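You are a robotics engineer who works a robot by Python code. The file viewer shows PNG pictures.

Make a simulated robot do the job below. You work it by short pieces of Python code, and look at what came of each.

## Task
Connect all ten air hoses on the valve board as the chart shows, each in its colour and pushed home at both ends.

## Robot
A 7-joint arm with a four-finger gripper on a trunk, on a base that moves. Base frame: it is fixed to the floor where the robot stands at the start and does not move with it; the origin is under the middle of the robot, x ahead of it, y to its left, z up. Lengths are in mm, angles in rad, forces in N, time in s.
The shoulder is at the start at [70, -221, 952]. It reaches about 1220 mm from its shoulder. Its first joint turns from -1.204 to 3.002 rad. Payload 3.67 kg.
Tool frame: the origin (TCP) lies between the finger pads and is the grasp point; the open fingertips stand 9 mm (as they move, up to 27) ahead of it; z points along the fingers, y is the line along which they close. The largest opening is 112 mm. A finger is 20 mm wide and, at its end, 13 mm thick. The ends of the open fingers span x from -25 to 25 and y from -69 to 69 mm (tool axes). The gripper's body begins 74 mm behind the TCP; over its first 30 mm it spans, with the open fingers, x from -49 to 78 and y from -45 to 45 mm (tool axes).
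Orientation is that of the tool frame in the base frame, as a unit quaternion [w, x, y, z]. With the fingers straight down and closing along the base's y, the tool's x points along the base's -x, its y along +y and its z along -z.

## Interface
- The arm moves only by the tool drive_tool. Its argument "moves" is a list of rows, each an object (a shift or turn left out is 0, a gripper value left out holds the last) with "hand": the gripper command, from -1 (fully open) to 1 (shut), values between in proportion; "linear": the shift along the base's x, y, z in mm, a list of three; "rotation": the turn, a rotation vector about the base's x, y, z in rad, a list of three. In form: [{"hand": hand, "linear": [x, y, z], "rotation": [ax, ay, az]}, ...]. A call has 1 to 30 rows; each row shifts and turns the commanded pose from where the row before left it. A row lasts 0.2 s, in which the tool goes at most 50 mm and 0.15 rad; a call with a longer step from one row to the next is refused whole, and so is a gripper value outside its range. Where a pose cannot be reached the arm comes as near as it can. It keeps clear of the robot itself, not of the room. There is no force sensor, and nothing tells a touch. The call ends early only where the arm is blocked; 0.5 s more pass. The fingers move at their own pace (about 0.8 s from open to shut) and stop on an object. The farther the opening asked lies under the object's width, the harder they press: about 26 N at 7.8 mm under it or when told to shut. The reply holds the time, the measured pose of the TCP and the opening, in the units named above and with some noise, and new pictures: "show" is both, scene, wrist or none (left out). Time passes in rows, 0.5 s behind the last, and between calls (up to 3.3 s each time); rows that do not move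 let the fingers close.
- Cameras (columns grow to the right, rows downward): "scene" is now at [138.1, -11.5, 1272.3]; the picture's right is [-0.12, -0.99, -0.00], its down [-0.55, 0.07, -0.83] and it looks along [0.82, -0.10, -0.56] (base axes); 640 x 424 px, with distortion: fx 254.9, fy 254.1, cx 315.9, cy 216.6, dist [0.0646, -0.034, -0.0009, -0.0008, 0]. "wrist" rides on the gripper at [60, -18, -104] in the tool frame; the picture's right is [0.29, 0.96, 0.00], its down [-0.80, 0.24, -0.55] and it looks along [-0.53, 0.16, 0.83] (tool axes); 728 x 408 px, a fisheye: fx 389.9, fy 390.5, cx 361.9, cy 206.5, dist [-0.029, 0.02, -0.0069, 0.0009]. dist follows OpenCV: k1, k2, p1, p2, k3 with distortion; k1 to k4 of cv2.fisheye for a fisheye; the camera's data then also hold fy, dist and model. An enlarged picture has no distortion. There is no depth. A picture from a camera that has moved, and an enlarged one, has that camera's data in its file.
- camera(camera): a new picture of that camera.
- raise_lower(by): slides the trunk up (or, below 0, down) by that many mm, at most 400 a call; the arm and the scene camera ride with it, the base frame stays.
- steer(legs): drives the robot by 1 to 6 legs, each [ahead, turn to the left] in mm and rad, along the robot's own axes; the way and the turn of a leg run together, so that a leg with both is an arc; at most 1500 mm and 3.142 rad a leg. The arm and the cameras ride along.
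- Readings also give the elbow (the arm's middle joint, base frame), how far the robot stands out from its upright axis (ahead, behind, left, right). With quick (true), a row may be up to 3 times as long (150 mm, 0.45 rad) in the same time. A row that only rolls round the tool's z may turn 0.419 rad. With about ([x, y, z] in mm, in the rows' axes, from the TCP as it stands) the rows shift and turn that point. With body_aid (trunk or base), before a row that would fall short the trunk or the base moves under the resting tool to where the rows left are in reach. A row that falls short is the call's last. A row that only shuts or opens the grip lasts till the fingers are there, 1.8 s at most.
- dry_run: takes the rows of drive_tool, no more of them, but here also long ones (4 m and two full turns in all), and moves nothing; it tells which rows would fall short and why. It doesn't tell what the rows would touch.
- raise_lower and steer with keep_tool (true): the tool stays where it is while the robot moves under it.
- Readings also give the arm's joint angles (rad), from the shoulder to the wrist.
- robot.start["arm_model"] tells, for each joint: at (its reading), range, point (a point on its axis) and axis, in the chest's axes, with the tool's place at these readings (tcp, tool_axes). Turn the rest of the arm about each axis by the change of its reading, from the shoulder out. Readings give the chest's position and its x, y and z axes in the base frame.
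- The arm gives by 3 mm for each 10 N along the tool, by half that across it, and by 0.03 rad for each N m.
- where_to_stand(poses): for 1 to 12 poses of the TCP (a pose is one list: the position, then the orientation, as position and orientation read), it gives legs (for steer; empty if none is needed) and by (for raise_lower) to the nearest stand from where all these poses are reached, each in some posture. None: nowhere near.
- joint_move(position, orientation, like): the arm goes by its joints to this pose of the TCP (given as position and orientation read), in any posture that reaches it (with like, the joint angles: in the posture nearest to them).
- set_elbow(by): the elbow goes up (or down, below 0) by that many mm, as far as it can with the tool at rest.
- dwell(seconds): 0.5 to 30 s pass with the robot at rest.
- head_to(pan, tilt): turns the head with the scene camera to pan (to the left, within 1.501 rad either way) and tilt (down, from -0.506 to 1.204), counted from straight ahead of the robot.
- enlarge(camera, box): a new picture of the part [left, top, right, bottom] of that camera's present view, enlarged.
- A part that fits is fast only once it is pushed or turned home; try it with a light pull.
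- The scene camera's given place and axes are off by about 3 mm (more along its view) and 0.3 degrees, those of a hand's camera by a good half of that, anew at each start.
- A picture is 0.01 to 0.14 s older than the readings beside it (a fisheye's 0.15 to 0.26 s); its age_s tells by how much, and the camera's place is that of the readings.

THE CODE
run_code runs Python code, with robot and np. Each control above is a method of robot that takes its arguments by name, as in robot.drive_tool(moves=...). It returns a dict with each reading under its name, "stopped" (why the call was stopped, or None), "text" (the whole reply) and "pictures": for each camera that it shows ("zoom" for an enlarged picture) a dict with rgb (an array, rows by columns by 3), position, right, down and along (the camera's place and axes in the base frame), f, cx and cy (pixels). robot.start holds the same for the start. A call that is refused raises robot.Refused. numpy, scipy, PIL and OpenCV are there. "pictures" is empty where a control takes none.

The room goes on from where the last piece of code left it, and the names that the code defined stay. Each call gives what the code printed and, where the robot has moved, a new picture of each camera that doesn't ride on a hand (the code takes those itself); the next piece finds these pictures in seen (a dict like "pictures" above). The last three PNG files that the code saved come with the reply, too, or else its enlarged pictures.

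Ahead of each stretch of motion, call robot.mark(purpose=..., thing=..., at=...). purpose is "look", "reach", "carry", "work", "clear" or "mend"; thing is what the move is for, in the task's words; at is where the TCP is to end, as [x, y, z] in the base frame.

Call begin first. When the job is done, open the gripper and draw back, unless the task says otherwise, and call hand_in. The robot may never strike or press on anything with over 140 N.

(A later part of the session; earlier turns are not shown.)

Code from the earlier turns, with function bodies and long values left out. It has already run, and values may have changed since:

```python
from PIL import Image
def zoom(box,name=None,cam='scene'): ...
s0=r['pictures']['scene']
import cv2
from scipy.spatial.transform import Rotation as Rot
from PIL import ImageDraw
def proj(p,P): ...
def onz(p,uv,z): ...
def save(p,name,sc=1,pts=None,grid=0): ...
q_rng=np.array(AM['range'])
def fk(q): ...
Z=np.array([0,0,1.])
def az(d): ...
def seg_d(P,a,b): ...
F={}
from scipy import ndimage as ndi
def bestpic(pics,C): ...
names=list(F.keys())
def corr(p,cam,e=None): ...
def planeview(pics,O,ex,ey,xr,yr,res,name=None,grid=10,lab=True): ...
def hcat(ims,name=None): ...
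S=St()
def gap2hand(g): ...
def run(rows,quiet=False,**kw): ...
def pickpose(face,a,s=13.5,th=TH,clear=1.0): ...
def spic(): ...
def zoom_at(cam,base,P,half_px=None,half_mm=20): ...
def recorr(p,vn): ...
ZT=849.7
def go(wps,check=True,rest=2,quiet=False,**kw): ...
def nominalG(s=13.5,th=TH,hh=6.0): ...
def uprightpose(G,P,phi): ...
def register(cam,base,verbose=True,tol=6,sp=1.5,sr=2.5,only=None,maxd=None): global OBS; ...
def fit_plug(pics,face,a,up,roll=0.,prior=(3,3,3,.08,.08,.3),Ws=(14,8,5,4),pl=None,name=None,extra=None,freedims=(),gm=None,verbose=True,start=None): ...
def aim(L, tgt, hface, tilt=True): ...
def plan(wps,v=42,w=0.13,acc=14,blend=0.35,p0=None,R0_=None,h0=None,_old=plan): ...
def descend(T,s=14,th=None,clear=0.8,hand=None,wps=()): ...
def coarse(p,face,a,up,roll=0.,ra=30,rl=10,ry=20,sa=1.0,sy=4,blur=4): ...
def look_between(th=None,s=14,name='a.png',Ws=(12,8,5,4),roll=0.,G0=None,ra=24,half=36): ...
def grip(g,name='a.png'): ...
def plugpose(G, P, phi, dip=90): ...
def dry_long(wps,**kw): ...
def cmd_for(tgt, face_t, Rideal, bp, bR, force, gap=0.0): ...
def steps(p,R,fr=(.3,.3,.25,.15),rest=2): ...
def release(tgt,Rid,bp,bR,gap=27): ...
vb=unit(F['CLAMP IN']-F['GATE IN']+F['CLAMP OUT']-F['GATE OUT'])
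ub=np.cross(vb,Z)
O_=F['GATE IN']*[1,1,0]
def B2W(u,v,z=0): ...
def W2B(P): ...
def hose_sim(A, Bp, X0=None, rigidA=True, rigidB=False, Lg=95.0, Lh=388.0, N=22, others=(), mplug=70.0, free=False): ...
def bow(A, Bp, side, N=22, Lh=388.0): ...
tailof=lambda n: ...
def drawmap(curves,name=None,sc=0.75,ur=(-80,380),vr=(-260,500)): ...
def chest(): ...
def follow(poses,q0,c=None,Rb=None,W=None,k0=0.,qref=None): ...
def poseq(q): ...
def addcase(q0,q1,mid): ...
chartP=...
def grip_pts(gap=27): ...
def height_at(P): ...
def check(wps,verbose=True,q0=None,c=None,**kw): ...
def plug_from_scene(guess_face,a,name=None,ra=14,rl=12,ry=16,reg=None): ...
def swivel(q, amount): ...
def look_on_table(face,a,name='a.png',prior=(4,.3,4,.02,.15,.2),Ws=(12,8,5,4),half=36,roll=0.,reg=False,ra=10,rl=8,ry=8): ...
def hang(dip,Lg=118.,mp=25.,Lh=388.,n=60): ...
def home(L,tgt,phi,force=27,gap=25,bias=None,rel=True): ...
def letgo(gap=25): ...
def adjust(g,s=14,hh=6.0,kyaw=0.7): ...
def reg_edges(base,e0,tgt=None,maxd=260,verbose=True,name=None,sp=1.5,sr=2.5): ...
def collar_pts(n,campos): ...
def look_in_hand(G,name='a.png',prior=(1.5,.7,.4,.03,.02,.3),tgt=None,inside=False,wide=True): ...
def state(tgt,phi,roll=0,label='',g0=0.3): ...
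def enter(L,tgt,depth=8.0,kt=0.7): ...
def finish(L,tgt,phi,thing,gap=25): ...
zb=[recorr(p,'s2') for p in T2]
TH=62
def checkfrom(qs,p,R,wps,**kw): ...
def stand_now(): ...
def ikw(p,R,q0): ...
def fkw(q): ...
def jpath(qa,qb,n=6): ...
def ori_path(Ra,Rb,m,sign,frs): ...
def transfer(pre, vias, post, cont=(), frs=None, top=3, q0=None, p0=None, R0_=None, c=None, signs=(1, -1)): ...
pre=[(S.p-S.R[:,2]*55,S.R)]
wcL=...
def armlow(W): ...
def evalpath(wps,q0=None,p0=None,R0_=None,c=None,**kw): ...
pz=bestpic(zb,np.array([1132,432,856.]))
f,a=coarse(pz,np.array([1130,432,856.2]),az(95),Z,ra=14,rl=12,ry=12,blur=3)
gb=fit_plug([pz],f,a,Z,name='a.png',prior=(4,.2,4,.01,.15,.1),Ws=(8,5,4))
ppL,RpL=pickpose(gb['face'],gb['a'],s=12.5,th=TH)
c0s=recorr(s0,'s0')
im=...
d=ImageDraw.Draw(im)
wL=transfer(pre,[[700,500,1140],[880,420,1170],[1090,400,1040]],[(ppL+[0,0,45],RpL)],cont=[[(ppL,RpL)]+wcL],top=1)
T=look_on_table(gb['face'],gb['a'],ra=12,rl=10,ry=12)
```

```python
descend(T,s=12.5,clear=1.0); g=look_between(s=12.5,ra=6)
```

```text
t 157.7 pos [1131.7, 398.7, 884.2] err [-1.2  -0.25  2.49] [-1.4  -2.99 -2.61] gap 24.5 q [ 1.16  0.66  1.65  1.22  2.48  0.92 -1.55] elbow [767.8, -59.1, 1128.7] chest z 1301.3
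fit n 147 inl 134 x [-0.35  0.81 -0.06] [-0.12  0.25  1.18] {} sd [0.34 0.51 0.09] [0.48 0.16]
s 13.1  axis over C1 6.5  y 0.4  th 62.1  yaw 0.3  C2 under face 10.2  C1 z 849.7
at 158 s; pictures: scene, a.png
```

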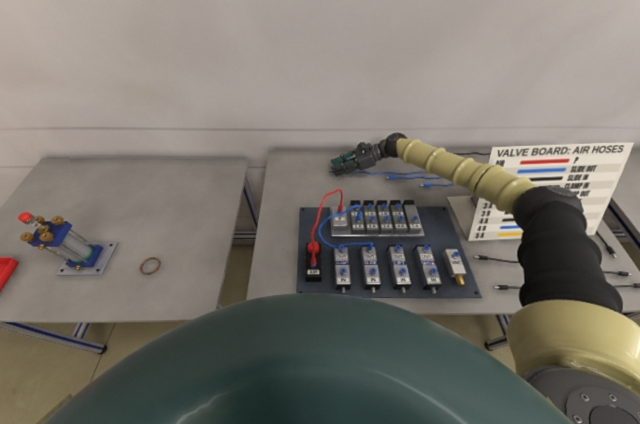

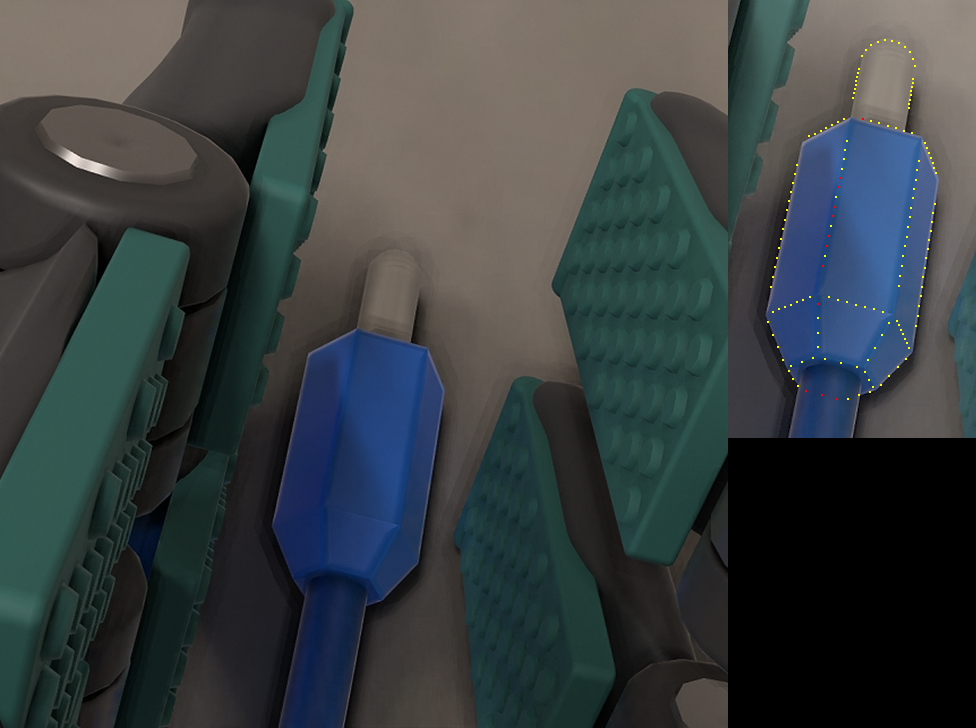

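```python
G=grip(g,name='d.png')
robot.mark(purpose='carry',thing='blue air hose to 2B or CLAMP OUT',at=uprightpose(G,F['2B'],228)[0].tolist())
go([plugpose(G,[1128,440,930],96,3),plugpose(G,[1105,500,1110],110,25)],v=40,acc=13,rest=0)
zoom([270,70,470,202],'a.png');
```

```text
t 158.7 pos [1132.1, 398.5, 883.9] err [-0.8  -0.45  2.19] [ 3.74 -3.98 -3.34] gap 15.2 q [ 1.16  0.66  1.65  1.22  2.49  0.92 -1.56] elbow [767.8, -59.1, 1128.7] chest z 1301.3
fit n 91 inl 80 x [ 0.15  0.13 -0.09] [ 0.09  0.5  -0.48] {} sd [0.3  0.45 0.09] [0.49 0.19]
s 13.8 hh 6.6 y -0.0 th 62.0 C2 under 9.7
t 161.3 pos [1108.5, 491.5, 1147.1] err [-0.65  2.22  0.84] [ 5.79 -3.09 -1.76] gap 15.2 q [ 1.66  0.53  1.47  1.34  2.23  1.22 -1.13] elbow [831.9, 10.1, 1338.4] chest z 1301.3
at 162 s; pictures: scene, d.png, a.png
```

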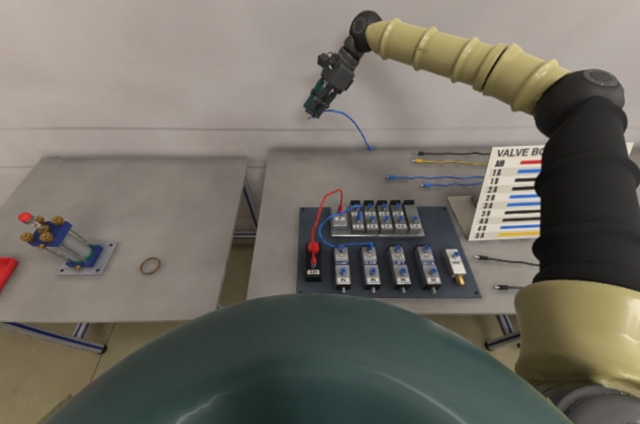

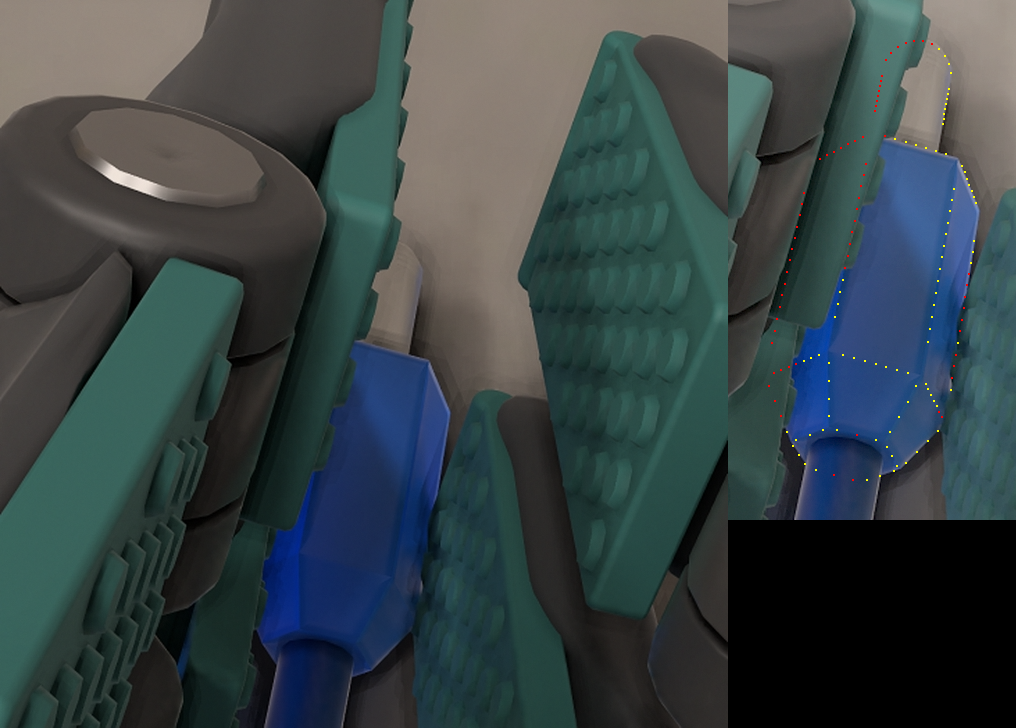

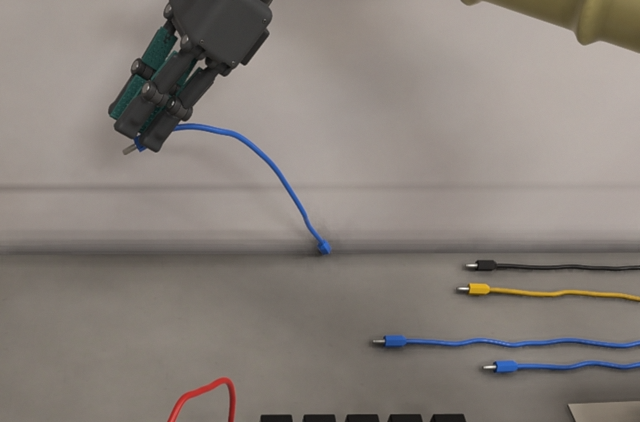

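```python
w1_=[plugpose(G,[1070,485,1205],150,45),plugpose(G,[1055,468,1205],232,58)]
print(evalpath(w1_+[plugpose(G,[1050,462,1150],232,60),plugpose(G,[975,365,1110],231,72),plugpose(G,[930,305,1040],229,86),plugpose(G,F['2B']+[0,0,24],228.5)],v=36,w=.12,acc=8)[2])
go(w1_,v=36,w=0.125,acc=7,rest=2)
zoom([250,50,410,210],'a.png');
```

```text
{'rows': 34, 'miss': 0.1, 'chart': 212, 'low': 98, 'mar': 0.11, 'dq': 0.11, 'elbow': [634, -242, 1264]}
t 167.2 pos [1045.4, 460.7, 1243.3] err [-3.19  0.53  1.63] [-2.16  3.72  6.38] gap 15.2 q [ 1.83  0.44  1.51  1.49  1.81  1.71 -2.9 ] elbow [832.2, 52.6, 1423.2] chest z 1301.3
at 168 s; pictures: scene, a.png
```

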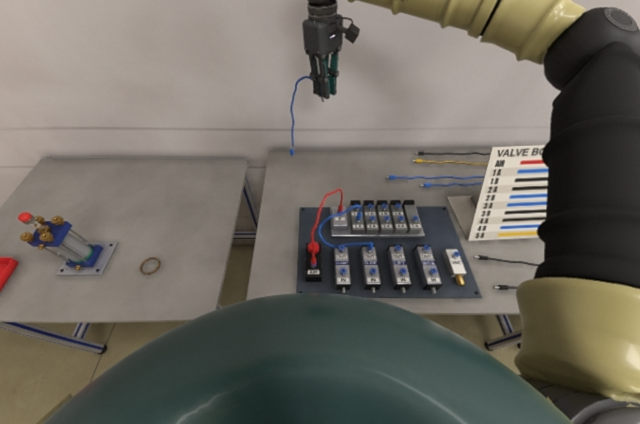

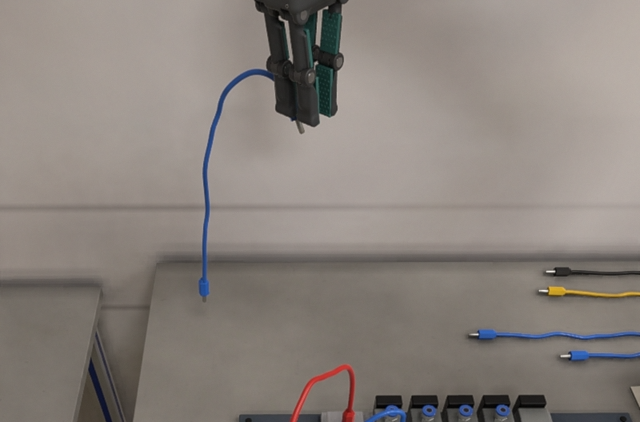

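```python
w2_=[plugpose(G,[1045,456,1155],232,60),plugpose(G,[975,365,1110],231,72),plugpose(G,[930,305,1040],229,86),plugpose(G,F['2B']+[0,0,24],228.5)]
robot.mark(purpose='carry',thing='blue air hose to 2B',at=uprightpose(G,F['2B'],228.5)[0].tolist())
go(w2_,v=32,w=0.12,acc=8)
L=look_in_hand(G,tgt='2B'); zoom([260,130,420,290],'b.png');
```

```text
t 172.7 pos [894.5, 266.5, 971.0] err [-0.59  0.8   1.39] [-3.29  4.51  9.84] gap 15.2 q [ 1.43  1.15  1.4   2.24  1.12  0.94 -2.68] elbow [630.9, -239.1, 1271.2] chest z 1309.0
edges ['CLAMP OUT 14/65', 'SLIDE OUT 20/29', '1A 27/32', '1B 0/0', '2A 43/53', '2B 27/31', '3B 39/47', 'P 0/0'] e [-0.39  0.41  0.12  1.65  0.06  2.22]
fit n 95 inl 83 x [ 0.28 -0.29  0.03] [ 1.03  0.4  -0.03] {} sd [0.29 0.45 0.09] [0.46 0.18]
holes 3 tool-cmd [-0.88 -0.14  2.23] [-4.53  6.37  8.08] | tilt [-1.34 -0.78] th 61.0
tip - hole [-1.51 -0.12 13.54] face above collar 25.74
at 174 s; pictures: scene, a.png, b.png
```

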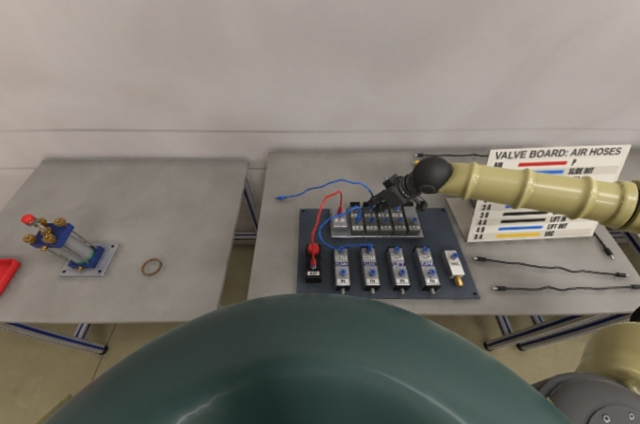

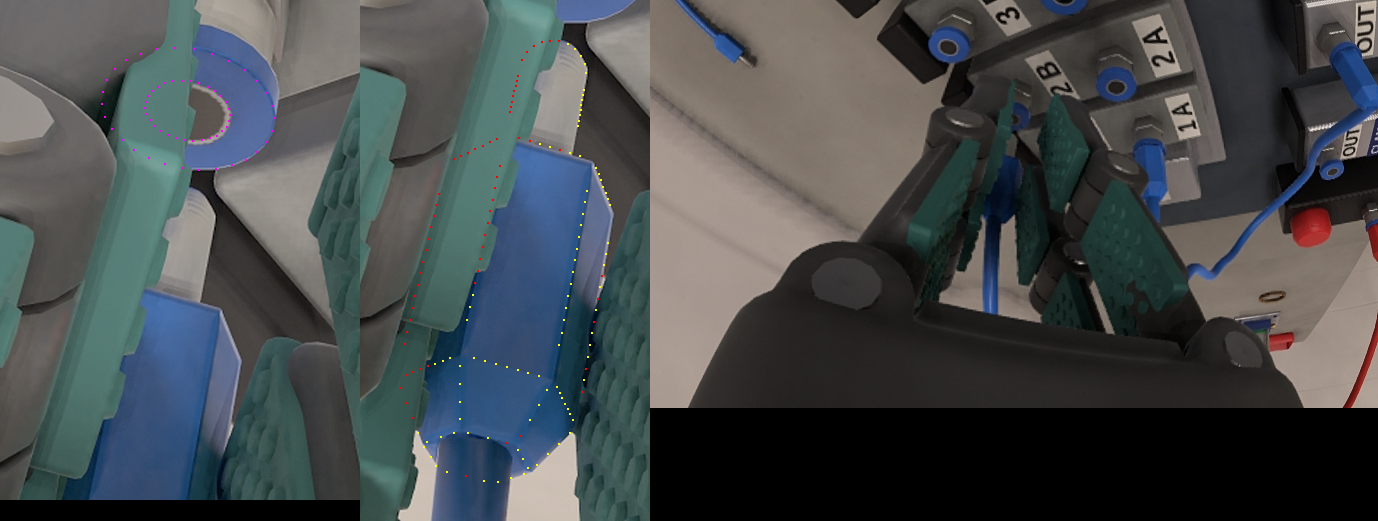

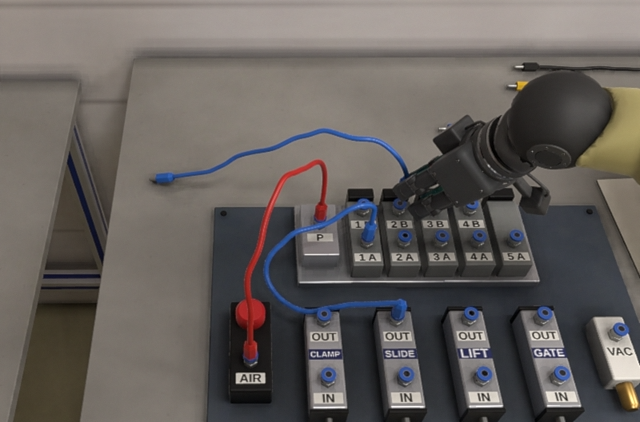

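```python
G=dict(L['g']); robot.mark(purpose='work',thing='push blue air hose into 2B',at=aim(L,'2B',0)[0].tolist())
enter(L,'2B'); L=look_in_hand(G,tgt='2B',inside=True)
```

```text
t 175.5 pos [896.0, 265.0, 955.2] err [ 0.03 -0.46  3.83] [-2.78  0.95  5.79] gap 15.2 q [ 1.41  1.15  1.38  2.23  1.06  0.9  -2.66] elbow [634.2, -239.4, 1260.9] chest z 1309.1
edges ['CLAMP OUT 20/57', '1A 20/22', '1B 0/0', '2A 46/55', '2B 27/30', '3A 40/48', '3B 54/58', 'P 0/0'] e [-0.56 -0.83  1.17 -0.92  1.75  2.32]
fit n 89 inl 72 x [-0.03 -0.09  0.06] [ 1.01 -0.46 -0.32] {} sd [0.29 0.45 0.09] [0.52 0.23]
holes 4 tool-cmd [-1.2   0.03  3.96] [-0.04  0.76  7.34] | tilt [-0.4  -1.03] th 60.0
tip - hole [-0.19  0.02 -2.23] face above collar 9.97
at 176 s; pictures: scene, a.png
```

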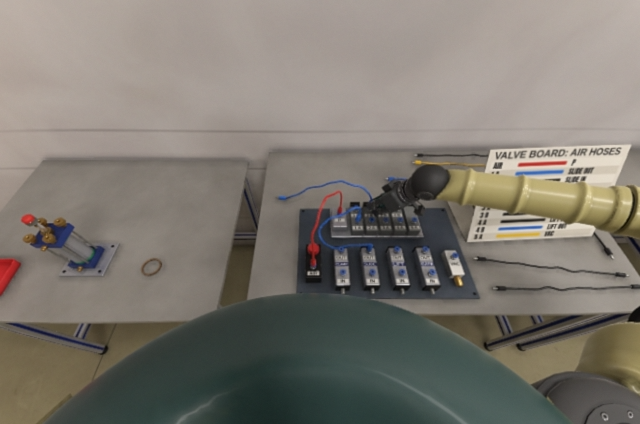

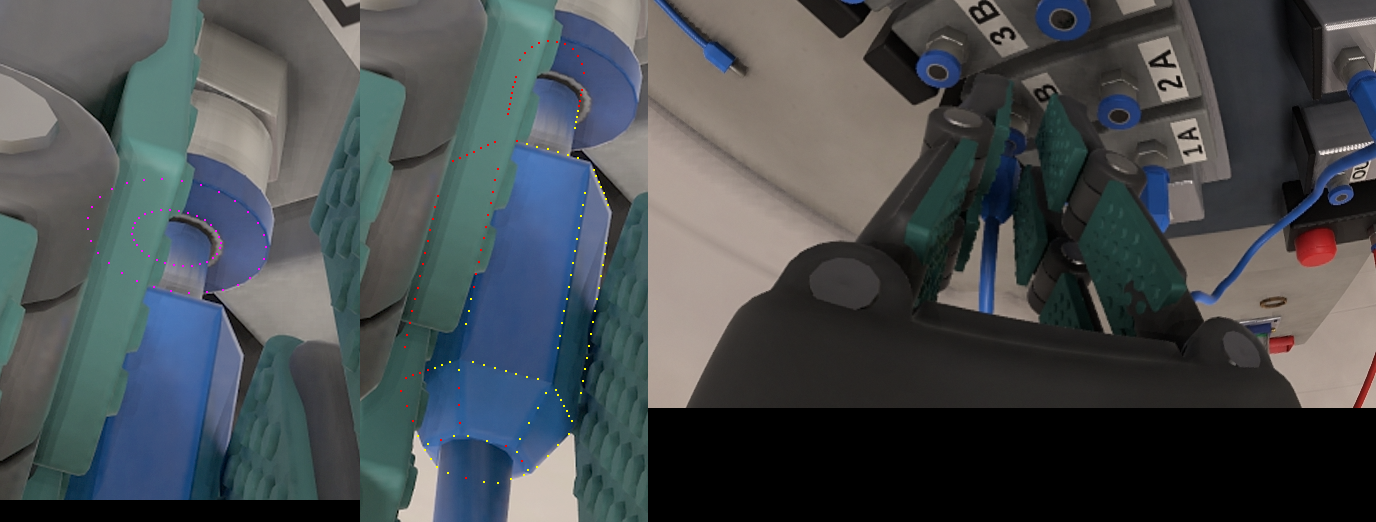

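```python
finish(L,'2B',228.5,'blue air hose in 2B',gap=22)
s=spic(); es=register('scene',s); y=zoom([265,165,385,245],None); cy=corr(y,'s',es); save(y,'b.png')
```

```text
t 177.0 pos [895.8, 265.1, 945.9] err [-1.22 -1.49 10.51] [ 12.21 -16.94   0.39] gap 15.2 q [ 1.4   1.13  1.37  2.23  1.04  0.89 -2.64] elbow [637.4, -238.6, 1259.8] chest z 1309.9
push gap 0.76 inl 76 tool-cmd [-2.14 -0.42 10.04] rot [ 13.39 -14.73   2.8 ] face in tool [-12.1   -0.22  34.97]
NOT HOME
reg scene 12  e [ 0.71 -0.17  0.44 -0.91 -0.86 -0.38] rms 0.66
at 177 s; pictures: scene, a.png, b.png
```

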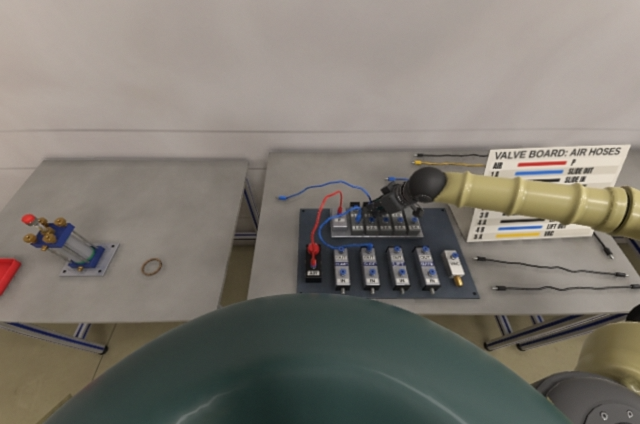

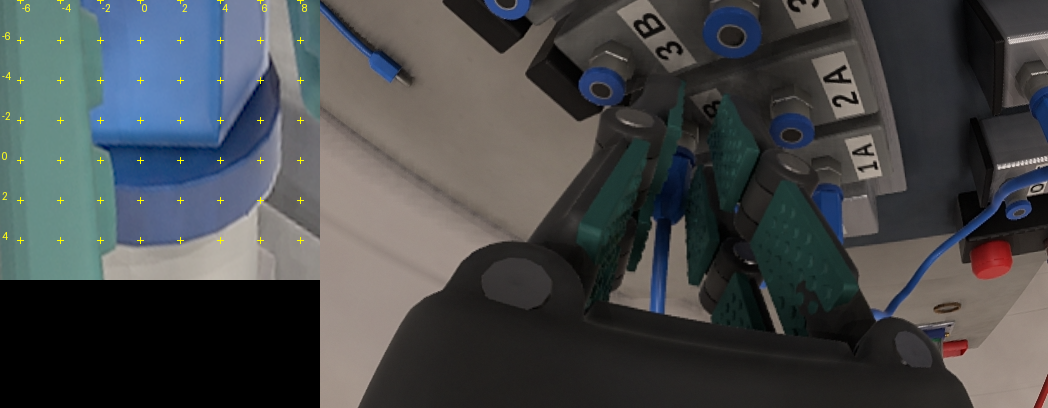

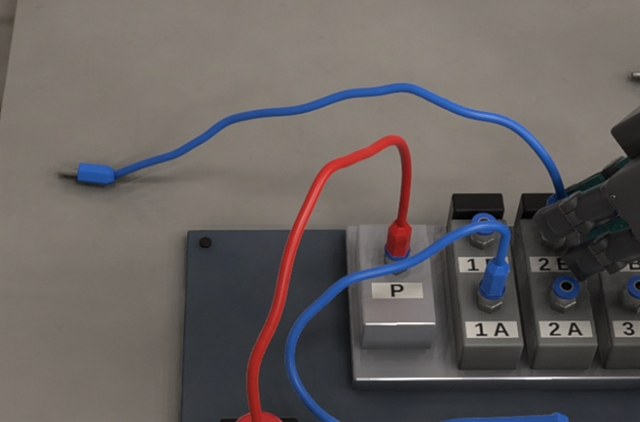

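```python
robot.dwell(seconds=1.0); i1=state('2B',228.5,label='hold')
z=zoom([250,50,450,230],None,'wrist'); hcat([i1,Image.fromarray(z['rgb'])],'a.png')
y=zoom_at('scene',spic(),F['2B']+[-10,-10,5],half_px=16); save(y,'b.png',1.5)
P=S.tp+grip_pts(15)@S.tR.T; print(np.c_[W2B(P)-W2B(F['2B'])][[0,1,2,5,6,7,10,11,12,15,16,17]])
```

```text
hold gap 0.70 inl 78 tool-cmd [-2.15 -0.42 10.02] rot [ 12.83 -15.21   3.4 ] face in tool [-12.1   -0.22  35.01]
[[  9.91  -0.34  14.07]
 [ 16.79 -11.55  18.67]
 [  4.22 -26.02  58.47]
 [ -0.15  10.78  13.81]
 [-10.7   18.87  17.96]
 [-27.29   8.85  57.66]
 [-22.31 -30.03 -10.03]
 [-15.43 -41.23  -5.43]
 [-31.22 -58.67  31.96]
 [-32.37 -18.9  -10.29]
 [-42.92 -10.82  -6.14]
 [-62.73 -23.8   31.15]]
at 178 s; pictures: scene, a.png, b.png
```

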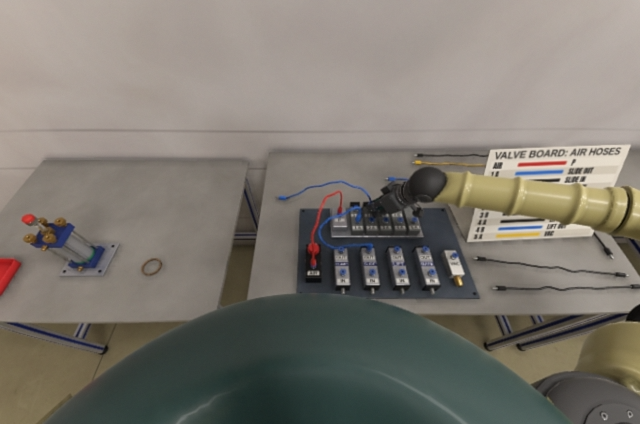

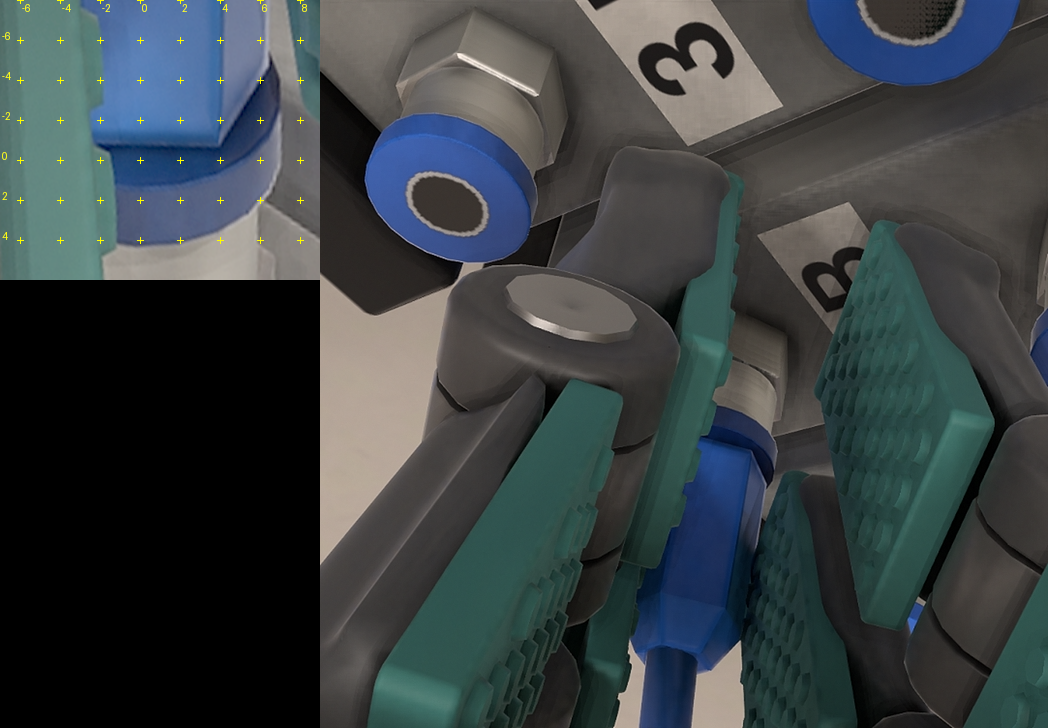

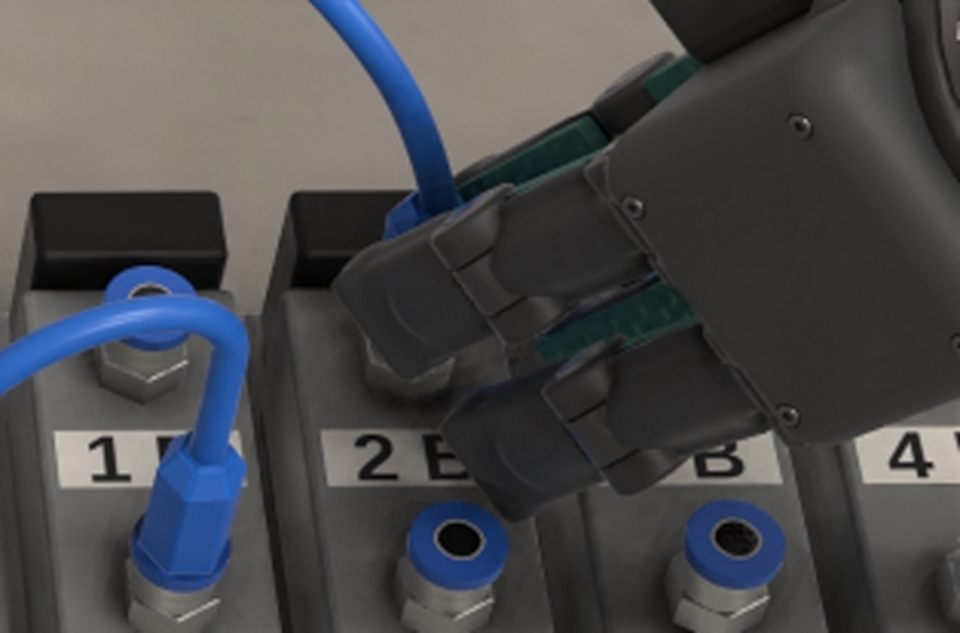

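```python
tgt,Rid,bp,bR,phi,roll=S.ins
run(steps(*cmd_for(tgt,S.face_t,Rid,bp,bR,42),fr=(.5,.5),rest=2)); i1=state('2B',228.5,label='push 42'); i1.save('a.png')
```

```text
t 178.9 pos [897.0, 266.6, 940.5] err [-1.16 -1.34  9.81] [ 14.18 -12.37   4.42] gap 15.2 q [ 1.4   1.13  1.36  2.21  1.04  0.89 -2.65] elbow [638.4, -236.6, 1256.7] chest z 1309.7
push 42 gap 0.61 inl 78 tool-cmd [-2.36 -1.1  10.76] rot [ 14.15 -14.31   4.25] face in tool [-13.37  -0.16  30.95]
at 179 s; pictures: scene, a.png
```

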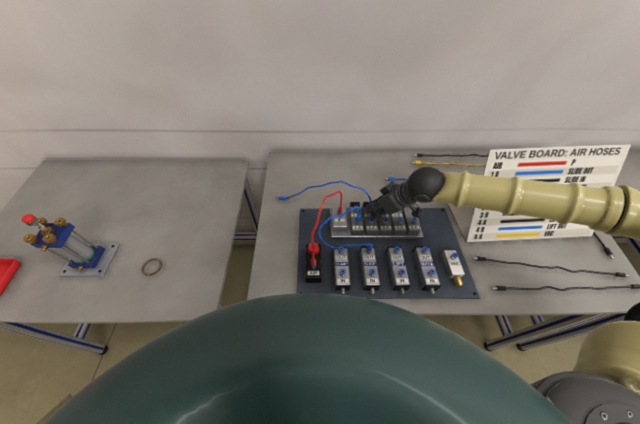

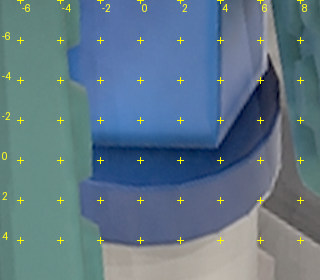

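```python
robot.mark(purpose='clear',thing='blue air hose in 2B',at=(S.p-S.R[:,2]*60).tolist()); i2=letgo(21)
w=S.w; e=reg_edges(w,register('wrist',w),'2B'); z=zoom_at('wrist',w,F['2B']+[0,0,8],half_mm=26); cz=corr(z,'w',e)
gg=fit_plug([cz],F['2B']+[0,0,0.5],-Z,az(228.5),0,name='',prior=(3,2,2,.1,.1,.3),Ws=(14,8,5,4),gm=lambda P:P[:,2]>F['2B'][2]-1.5); print(gg['face']-F['2B'],np.degrees(gg['a'][:2]))
hcat([i2,Image.fromarray(z['rgb']).point(lambda v:int(255*(v/255)**0.7))]+S.fitims,'a.png');
```

```text
t 180.0 pos [898.1, 266.9, 938.7] err [0.92 0.18 2.11] [-0.47  1.42  1.65] gap 20.5 q [ 1.4   1.13  1.36  2.22  1.03  0.88 -2.64] elbow [640.1, -234.6, 1260.0] chest z 1308.9
released gap 0.49 inl 109 tool-cmd [-1.38  1.12  2.63] rot [0.02 1.27 4.26] face in tool [-13.54  -0.81  28.97]
reg wrist 2 ['CLAMP OUT', '3A'] e [-0.37  0.8  -0.63  0.11 -0.4   0.17] rms 0.04
edges ['CLAMP OUT 23/61', '1A 15/18', '1B 0/0', '2A 31/40', '2B 18/19', '3A 45/54', '3B 41/47', 'P 0/0'] e [-0.15  0.86 -0.79 -1.41  0.64  0.38]
fit n 121 inl 115 x [ 0.43 -0.7   0.4 ] [ 1.77 -0.71 -0.71] {} sd [0.22 0.34 0.06] [0.44 0.2 ]
[0.06 0.48 0.08] [-0.64 -1.79]
at 180 s; pictures: scene, a.png
```

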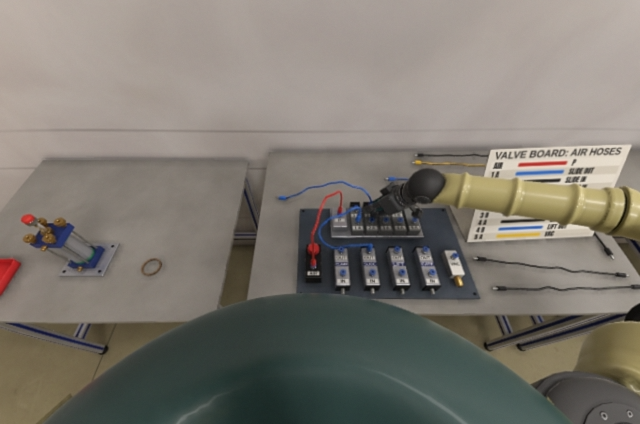

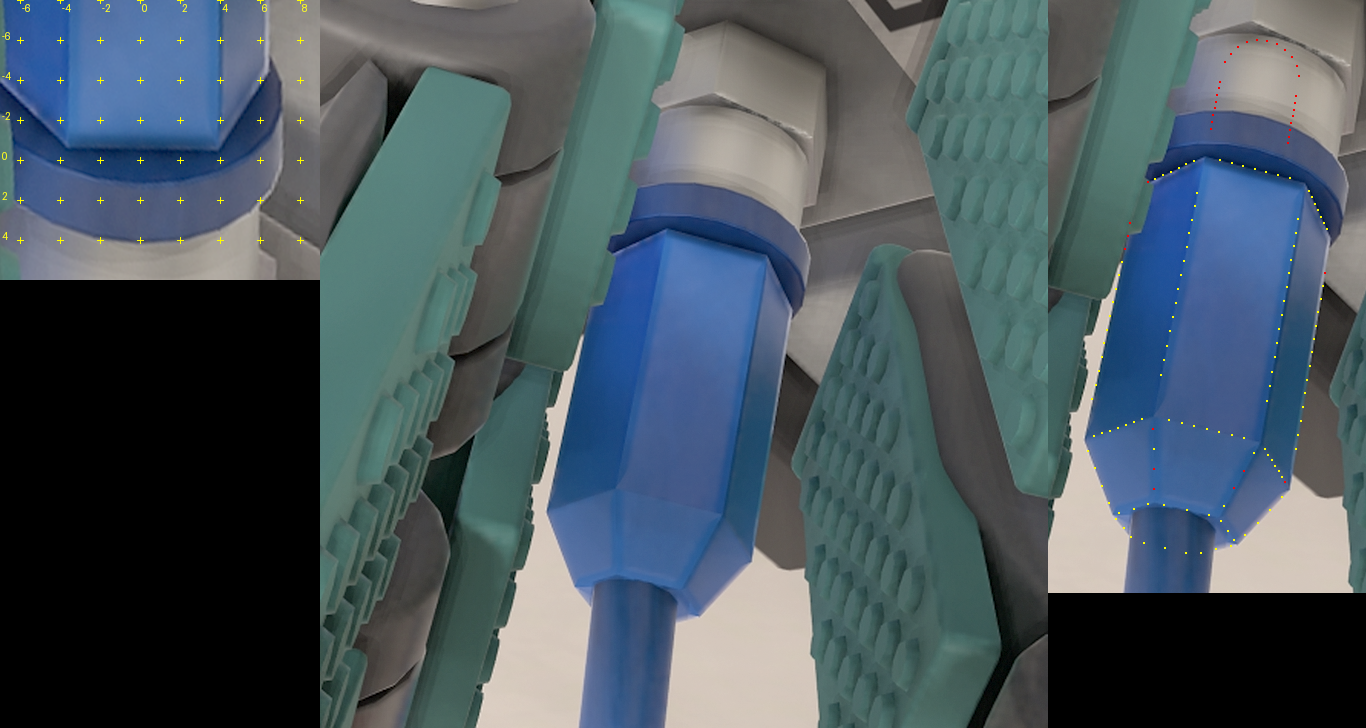

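```python
def colormask(im,col):
    f=ndi.gaussian_filter(im.astype(float),(.7,.7,0)); R_,G_,B_=f[...,0],f[...,1],f[...,2]; Sm=f.sum(-1)+20
    if col=='blue': return (B_-R_)/Sm>0.2
    if col=='red': return (R_-G_)/Sm>0.22
    if col=='yellow': return ((R_-B_)/Sm>0.25)&(G_>0.6*R_)
    if col=='black': return f.max(-1)<52
def carve(viewsets,col,ur,vr,zr,res=2.):
    U,V,Zz=np.meshgrid(np.arange(*ur,res),np.arange(*vr,res),np.arange(*zr,res),indexing='ij'); P=O_+U.reshape(-1,1)*ub+V.reshape(-1,1)*vb+Zz.reshape(-1,1)*Z
    for pics in viewsets:
        ok=np.zeros(len(P),bool)
        for p in pics:
            m=colormask(p['rgb'],col); uv=proj(p,P).round().astype(int); H,W=m.shape; ins=(uv[:,0]>=0)&(uv[:,0]<W)&(uv[:,1]>=0)&(uv[:,1]<H); ok[ins]|=m[uv[ins,1],uv[ins,0]]
        P=P[ok]
        if len(P)<2: break
    return P
def showcloud(P,ur,vr,name=None,sc=3,zr=(900,1060)):
    im=Image.new('RGB',(int((vr[1]-vr[0])*sc),int((ur[1]-ur[0])*sc)),(255,255,255)); d=ImageDraw.Draw(im); xy=lambda q:((vr[1]-q[1])*sc,(ur[1]-q[0])*sc); Q=W2B(P); Q=Q[np.argsort(Q[:,2])]
    for q in Q: x,y=xy(q); c=cv2.applyColorMap(np.uint8([[255*np.clip((q[2]-zr[0])/(zr[1]-zr[0]),0,1)]]),cv2.COLORMAP_JET)[0,0][::-1]; d.rectangle([x-sc,y-sc,x+sc,y+sc],fill=tuple(int(v) for v in c))
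    seen_=[]
    for q in Q[::-1]:
        if all(np.linalg.norm(q-s_)>25 for s_ in seen_): seen_.append(q); x,y=xy(q); d.text((x+6,y),'%d'%q[2],fill=(0,0,0))
    for n in names: x,y=xy(W2B(F[n])); d.ellipse([x-8*sc,y-8*sc,x+8*sc,y+8*sc],outline=(0,0,0)); d.text((x-15,y+8*sc),n,fill=(90,90,90))
    if name: im.save(name)
    return im
s=spic(); es=register('scene',s); ys=[corr(zoom([305,195,395,262]),'s',es)]; ws=[corr(zoom([520,90,728,330],None,'wrist'),'w',e)]
P=carve([ys,ws],'blue',(30,230),(160,360),(915,1060)); showcloud(P,(-20,240),(150,370),'a.png')
gd=plug_from_scene(onz(cy,(77,173),856),az(97),'b.png',ry=24)
```

```text
reg scene 11  e [ 0.52 -0.26  0.39 -0.64 -1.17 -0.66] rms 0.63
fit n 127 inl 121 x [-0.43 -0.   -0.2 ] [ 0.02  0.52 -1.17] {} sd [0.15 0.2  0.21] [0.53 0.69]
face [973.27 616.09 856.2 ] az 88.5
at 180 s; pictures: a.png, b.png
```

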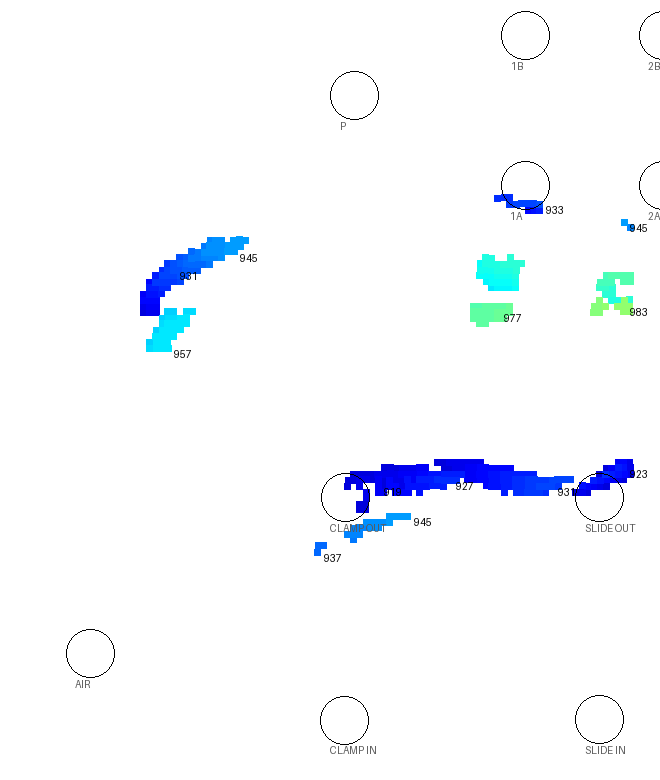

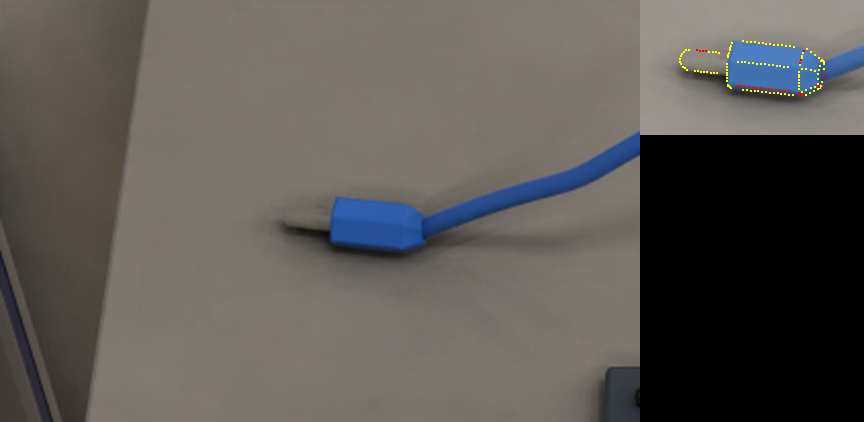

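```python
TH=55; pp,Rp=pickpose(gd['face'],gd['a'],s=13.5,th=TH); Gn=nominalG(13.5,TH,6)
def carry_d(G,fb):
    return [plugpose(G,fb+[-3,-20,60],90,15),plugpose(G,[900,490,1105],140,70),plugpose(G,[775,400,1100],225,90),plugpose(G,F['CLAMP OUT']-35*ub+[0,0,75],272),plugpose(G,F['CLAMP OUT']-35*ub+[0,0,18],276.5)]
pre=[(S.p-S.R[:,2]*55,S.R)]
wT=transfer(pre,[[890,290,1120],[940,470,1120],[972,585,1030]],[(pp+[0,0,55],Rp)],cont=[[(pp,Rp)]+carry_d(Gn,gd['face'])])
```

```text
286 1 [-0.53  0.53 -0.66] [ 1.58  0.52  1.07  1.73  2.43  0.22 -1.04] {'rows': 23, 'miss': 0.1, 'chart': 175, 'low': 25, 'mar': 0.24, 'dq': 0.2, 'elbow': [832, 12, 1297]} [{'rows': 31, 'miss': 60.9, 'chart': 164, 'low': -17, 'mar': 0.0, 'dq': 0.24, 'elbow': [745, -56, 1531]}]
286 1 [ 0.01  0.77 -0.64] [ 1.46  0.56  1.24  1.73  2.05  0.32 -0.75] {'rows': 22, 'miss': 0.1, 'chart': 160, 'low': 16, 'mar': 0.24, 'dq': 0.14, 'elbow': [820, -9, 1246]} [{'rows': 31, 'miss': 59.4, 'chart': 149, 'low': -25, 'mar': 0.0, 'dq': 0.15, 'elbow': [743, -65, 1525]}]
286 1 [-0.17  0.62 -0.77] [ 1.46  0.56  1.24  1.73  2.05  0.32 -0.75] {'rows': 22, 'miss': 0.1, 'chart': 160, 'low': 16, 'mar': 0.24, 'dq': 0.16, 'elbow': [820, -9, 1246]} [{'rows': 31, 'miss': 59.4, 'chart': 149, 'low': -25, 'mar': 0.0, 'dq': 0.15, 'elbow': [743, -65, 1524]}]
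at 180 s; pictures: none, as the robot has not moved
```

```python
def carry_d(G,fb):
    return [plugpose(G,fb+[-3,-20,60],90,15),plugpose(G,[930,530,1085],140,70),plugpose(G,[860,480,1105],205,90),plugpose(G,[780,400,1095],262,90),plugpose(G,F['CLAMP OUT']-33*ub+[0,0,75],276),plugpose(G,F['CLAMP OUT']-33*ub+[0,0,18],276.5)]
wT=transfer(pre,[[890,290,1120],[940,470,1120],[972,585,1030]],[(pp+[0,0,55],Rp)],cont=[[(pp,Rp)]+carry_d(Gn,gd['face'])])
```

```text
97 1 [-0.53  0.53 -0.66] [ 1.58  0.52  1.07  1.73  2.43  0.22 -1.04] {'rows': 23, 'miss': 0.1, 'chart': 175, 'low': 25, 'mar': 0.24, 'dq': 0.2, 'elbow': [832, 12, 1297]} [{'rows': 33, 'miss': 0.1, 'chart': 164, 'low': -17, 'mar': 0.06, 'dq': 0.24, 'elbow': [745, -56, 1531]}]
98 1 [-0.14  0.86 -0.5 ] [ 1.61  0.5   1.04  1.73  2.54  0.2  -1.14] {'rows': 23, 'miss': 0.1, 'chart': 163, 'low': 27, 'mar': 0.24, 'dq': 0.17, 'elbow': [834, 17, 1307]} [{'rows': 33, 'miss': 0.1, 'chart': 169, 'low': -15, 'mar': 0.06, 'dq': 0.34, 'elbow': [746, -54, 1532]}]
102 1 [ 0.01  0.77 -0.64] [ 1.46  0.56  1.24  1.73  2.05  0.32 -0.75] {'rows': 22, 'miss': 0.1, 'chart': 160, 'low': 16, 'mar': 0.24, 'dq': 0.14, 'elbow': [820, -9, 1246]} [{'rows': 33, 'miss': 0.1, 'chart': 149, 'low': -25, 'mar': 0.06, 'dq': 0.18, 'elbow': [743, -65, 1524]}]
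at 180 s; pictures: none, as the robot has not moved
```

```python
TH=52; pp,Rp=pickpose(gd['face']+gd['a']*5,gd['a'],s=14,th=TH); Gn=nominalG(14,TH,6)
wT=transfer(pre,[[890,290,1120],[940,470,1120],[972,585,1030]],[(pp+[0,0,60],Rp)],cont=[[(pp,Rp)]+carry_d(Gn,gd['face'])],top=1)
robot.mark(purpose='reach',thing='free end of the blue air hose',at=pp.tolist())
go(wT,v=46,w=0.148,acc=16,rest=1)
T=look_on_table(gd['face'],gd['a'],ra=16,rl=12,ry=16); zoom([250,130,410,290],'b.png');
```

```text
92 1 [-0.53  0.51 -0.67] [ 1.64  0.48  1.02  1.73  2.37  0.22 -0.93] {'rows': 23, 'miss': 0.1, 'chart': 185, 'low': 42, 'mar': 0.24, 'dq': 0.2, 'elbow': [839, 30, 1323]} [{'rows': 33, 'miss': 0.1, 'chart': 177, 'low': -2, 'mar': 0.04, 'dq': 0.23, 'elbow': [738, -83, 1510]}]
t 185.2 pos [971.1, 598.8, 948.2] err [-1.77 -2.57  1.3 ] [ 5.07 -7.3  -0.53] gap 20.8 q [ 1.66  0.48  1.02  1.74  2.35  0.21 -0.91] elbow [836.5, 26.7, 1321.6] chest z 1302.3
fit n 136 inl 113 x [0.23 0.1  0.06] [ 0.84 -0.19  0.58] {} sd [0.1  0.28 0.06] [0.57 0.19]
face [974.02 615.3  856.45] az 88.7 dip -0.9 tool-cmd [-1.48 -1.76  1.31] [ 5.05 -6.43 -0.12]
at 185 s; pictures: scene, a.png, b.png
```

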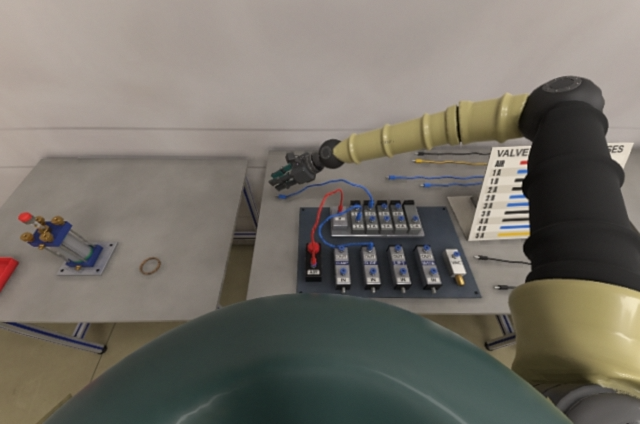

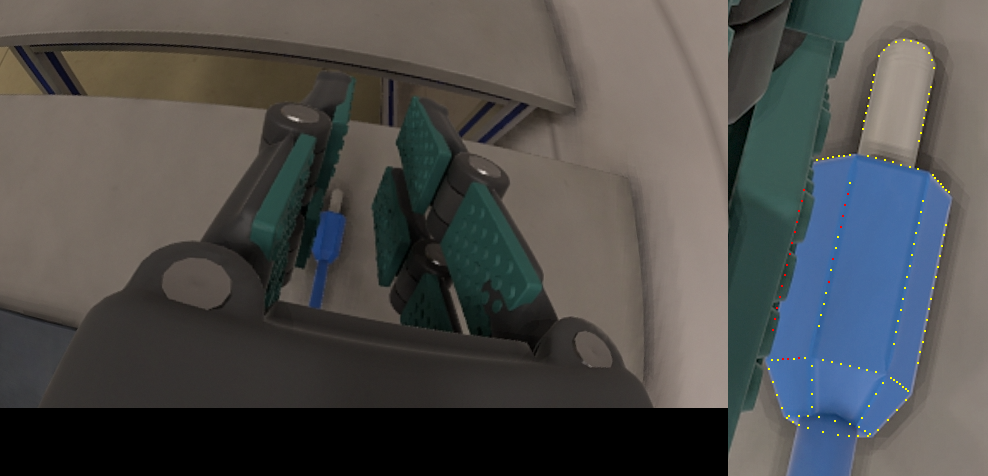

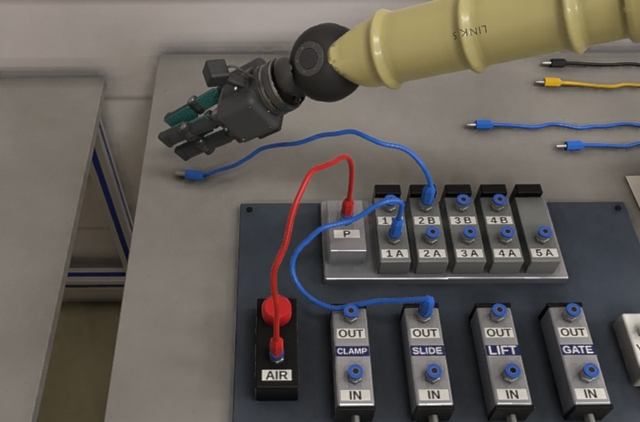

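```python
def descend(T,s=14,th=None,clear=0.8,gap=None):
    th=th or TH; g=T['g']; pp,Rp=pickpose(g['face'],g['a'],s=s,th=th,clear=clear)
    e=T['tp']-S.p; eR=T['tR']@S.R.T
    if gap: S.hand=gap2hand(gap)
    go([(pp-e,eR.T@Rp)],v=20,acc=7)
descend(T,s=14-9,clear=1.0,gap=30); g=look_between(s=14,ra=20)
```

```text
t 186.8 pos [974.5, 607.4, 889.0] err [-0.75  1.07  3.41] [-1.13 -3.45 -2.15] gap 29.7 q [ 1.55  0.46  1.04  1.67  2.33  0.22 -0.95] elbow [841.9, 42.3, 1274.5] chest z 1300.1
fit n 147 inl 128 x [ 1.08 -2.37  0.51] [ 0.6  -0.61 -0.41] {} sd [0.17 0.46 0.07] [0.63 0.18]
s 4.1  axis over C1 3.4  y -1.2  th 51.4  yaw -0.6  C2 under face 27.1  C1 z 852.1
at 187 s; pictures: scene, a.png
```

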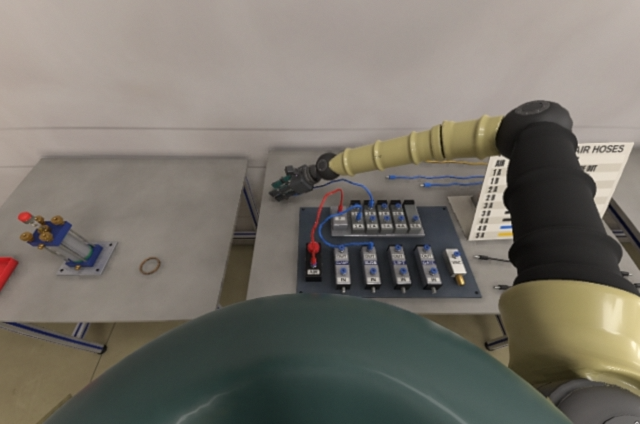

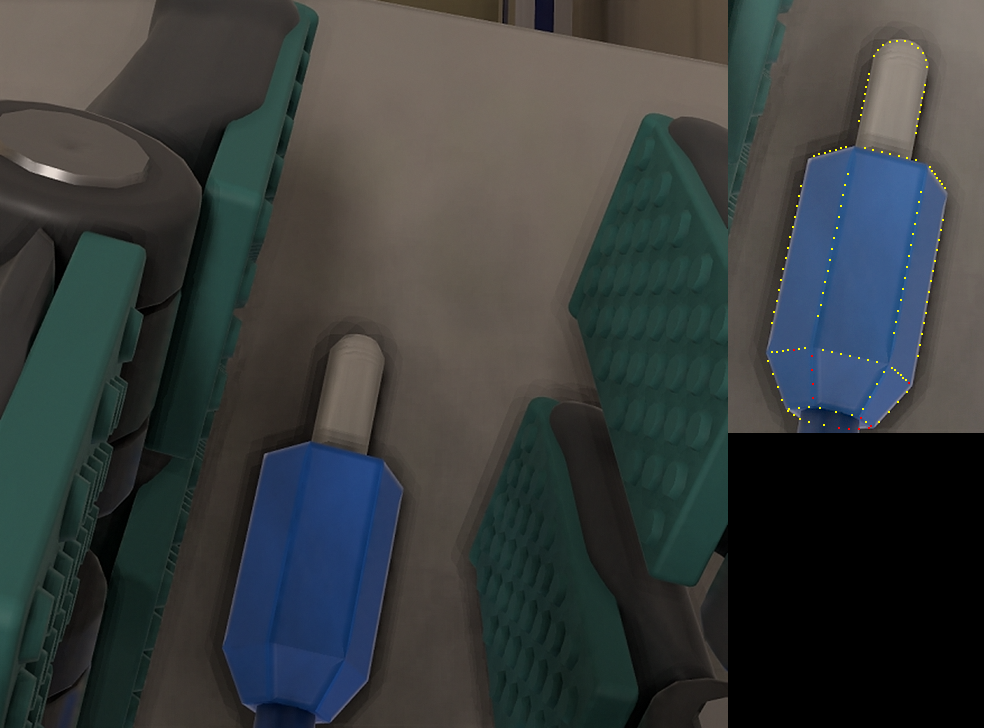

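```python
adjust(g,s=14,hh=6.0); g=look_between(s=14,ra=8)
```

```text
t 187.6 pos [974.1, 598.3, 885.5] err [0.35 1.81 2.54] [ 1.99 -6.65 -2.12] gap 29.8 q [ 1.55  0.48  1.04  1.68  2.32  0.22 -0.96] elbow [839.5, 29.6, 1269.0] chest z 1300.2
fit n 156 inl 130 x [-0.19  0.34 -0.13] [ 0.45 -0.62  2.47] {} sd [0.21 0.48 0.08] [0.55 0.18]
s 13.9  axis over C1 6.0  y -0.4  th 51.5  yaw -0.6  C2 under face 17.2  C1 z 850.7
at 188 s; pictures: scene, a.png
```

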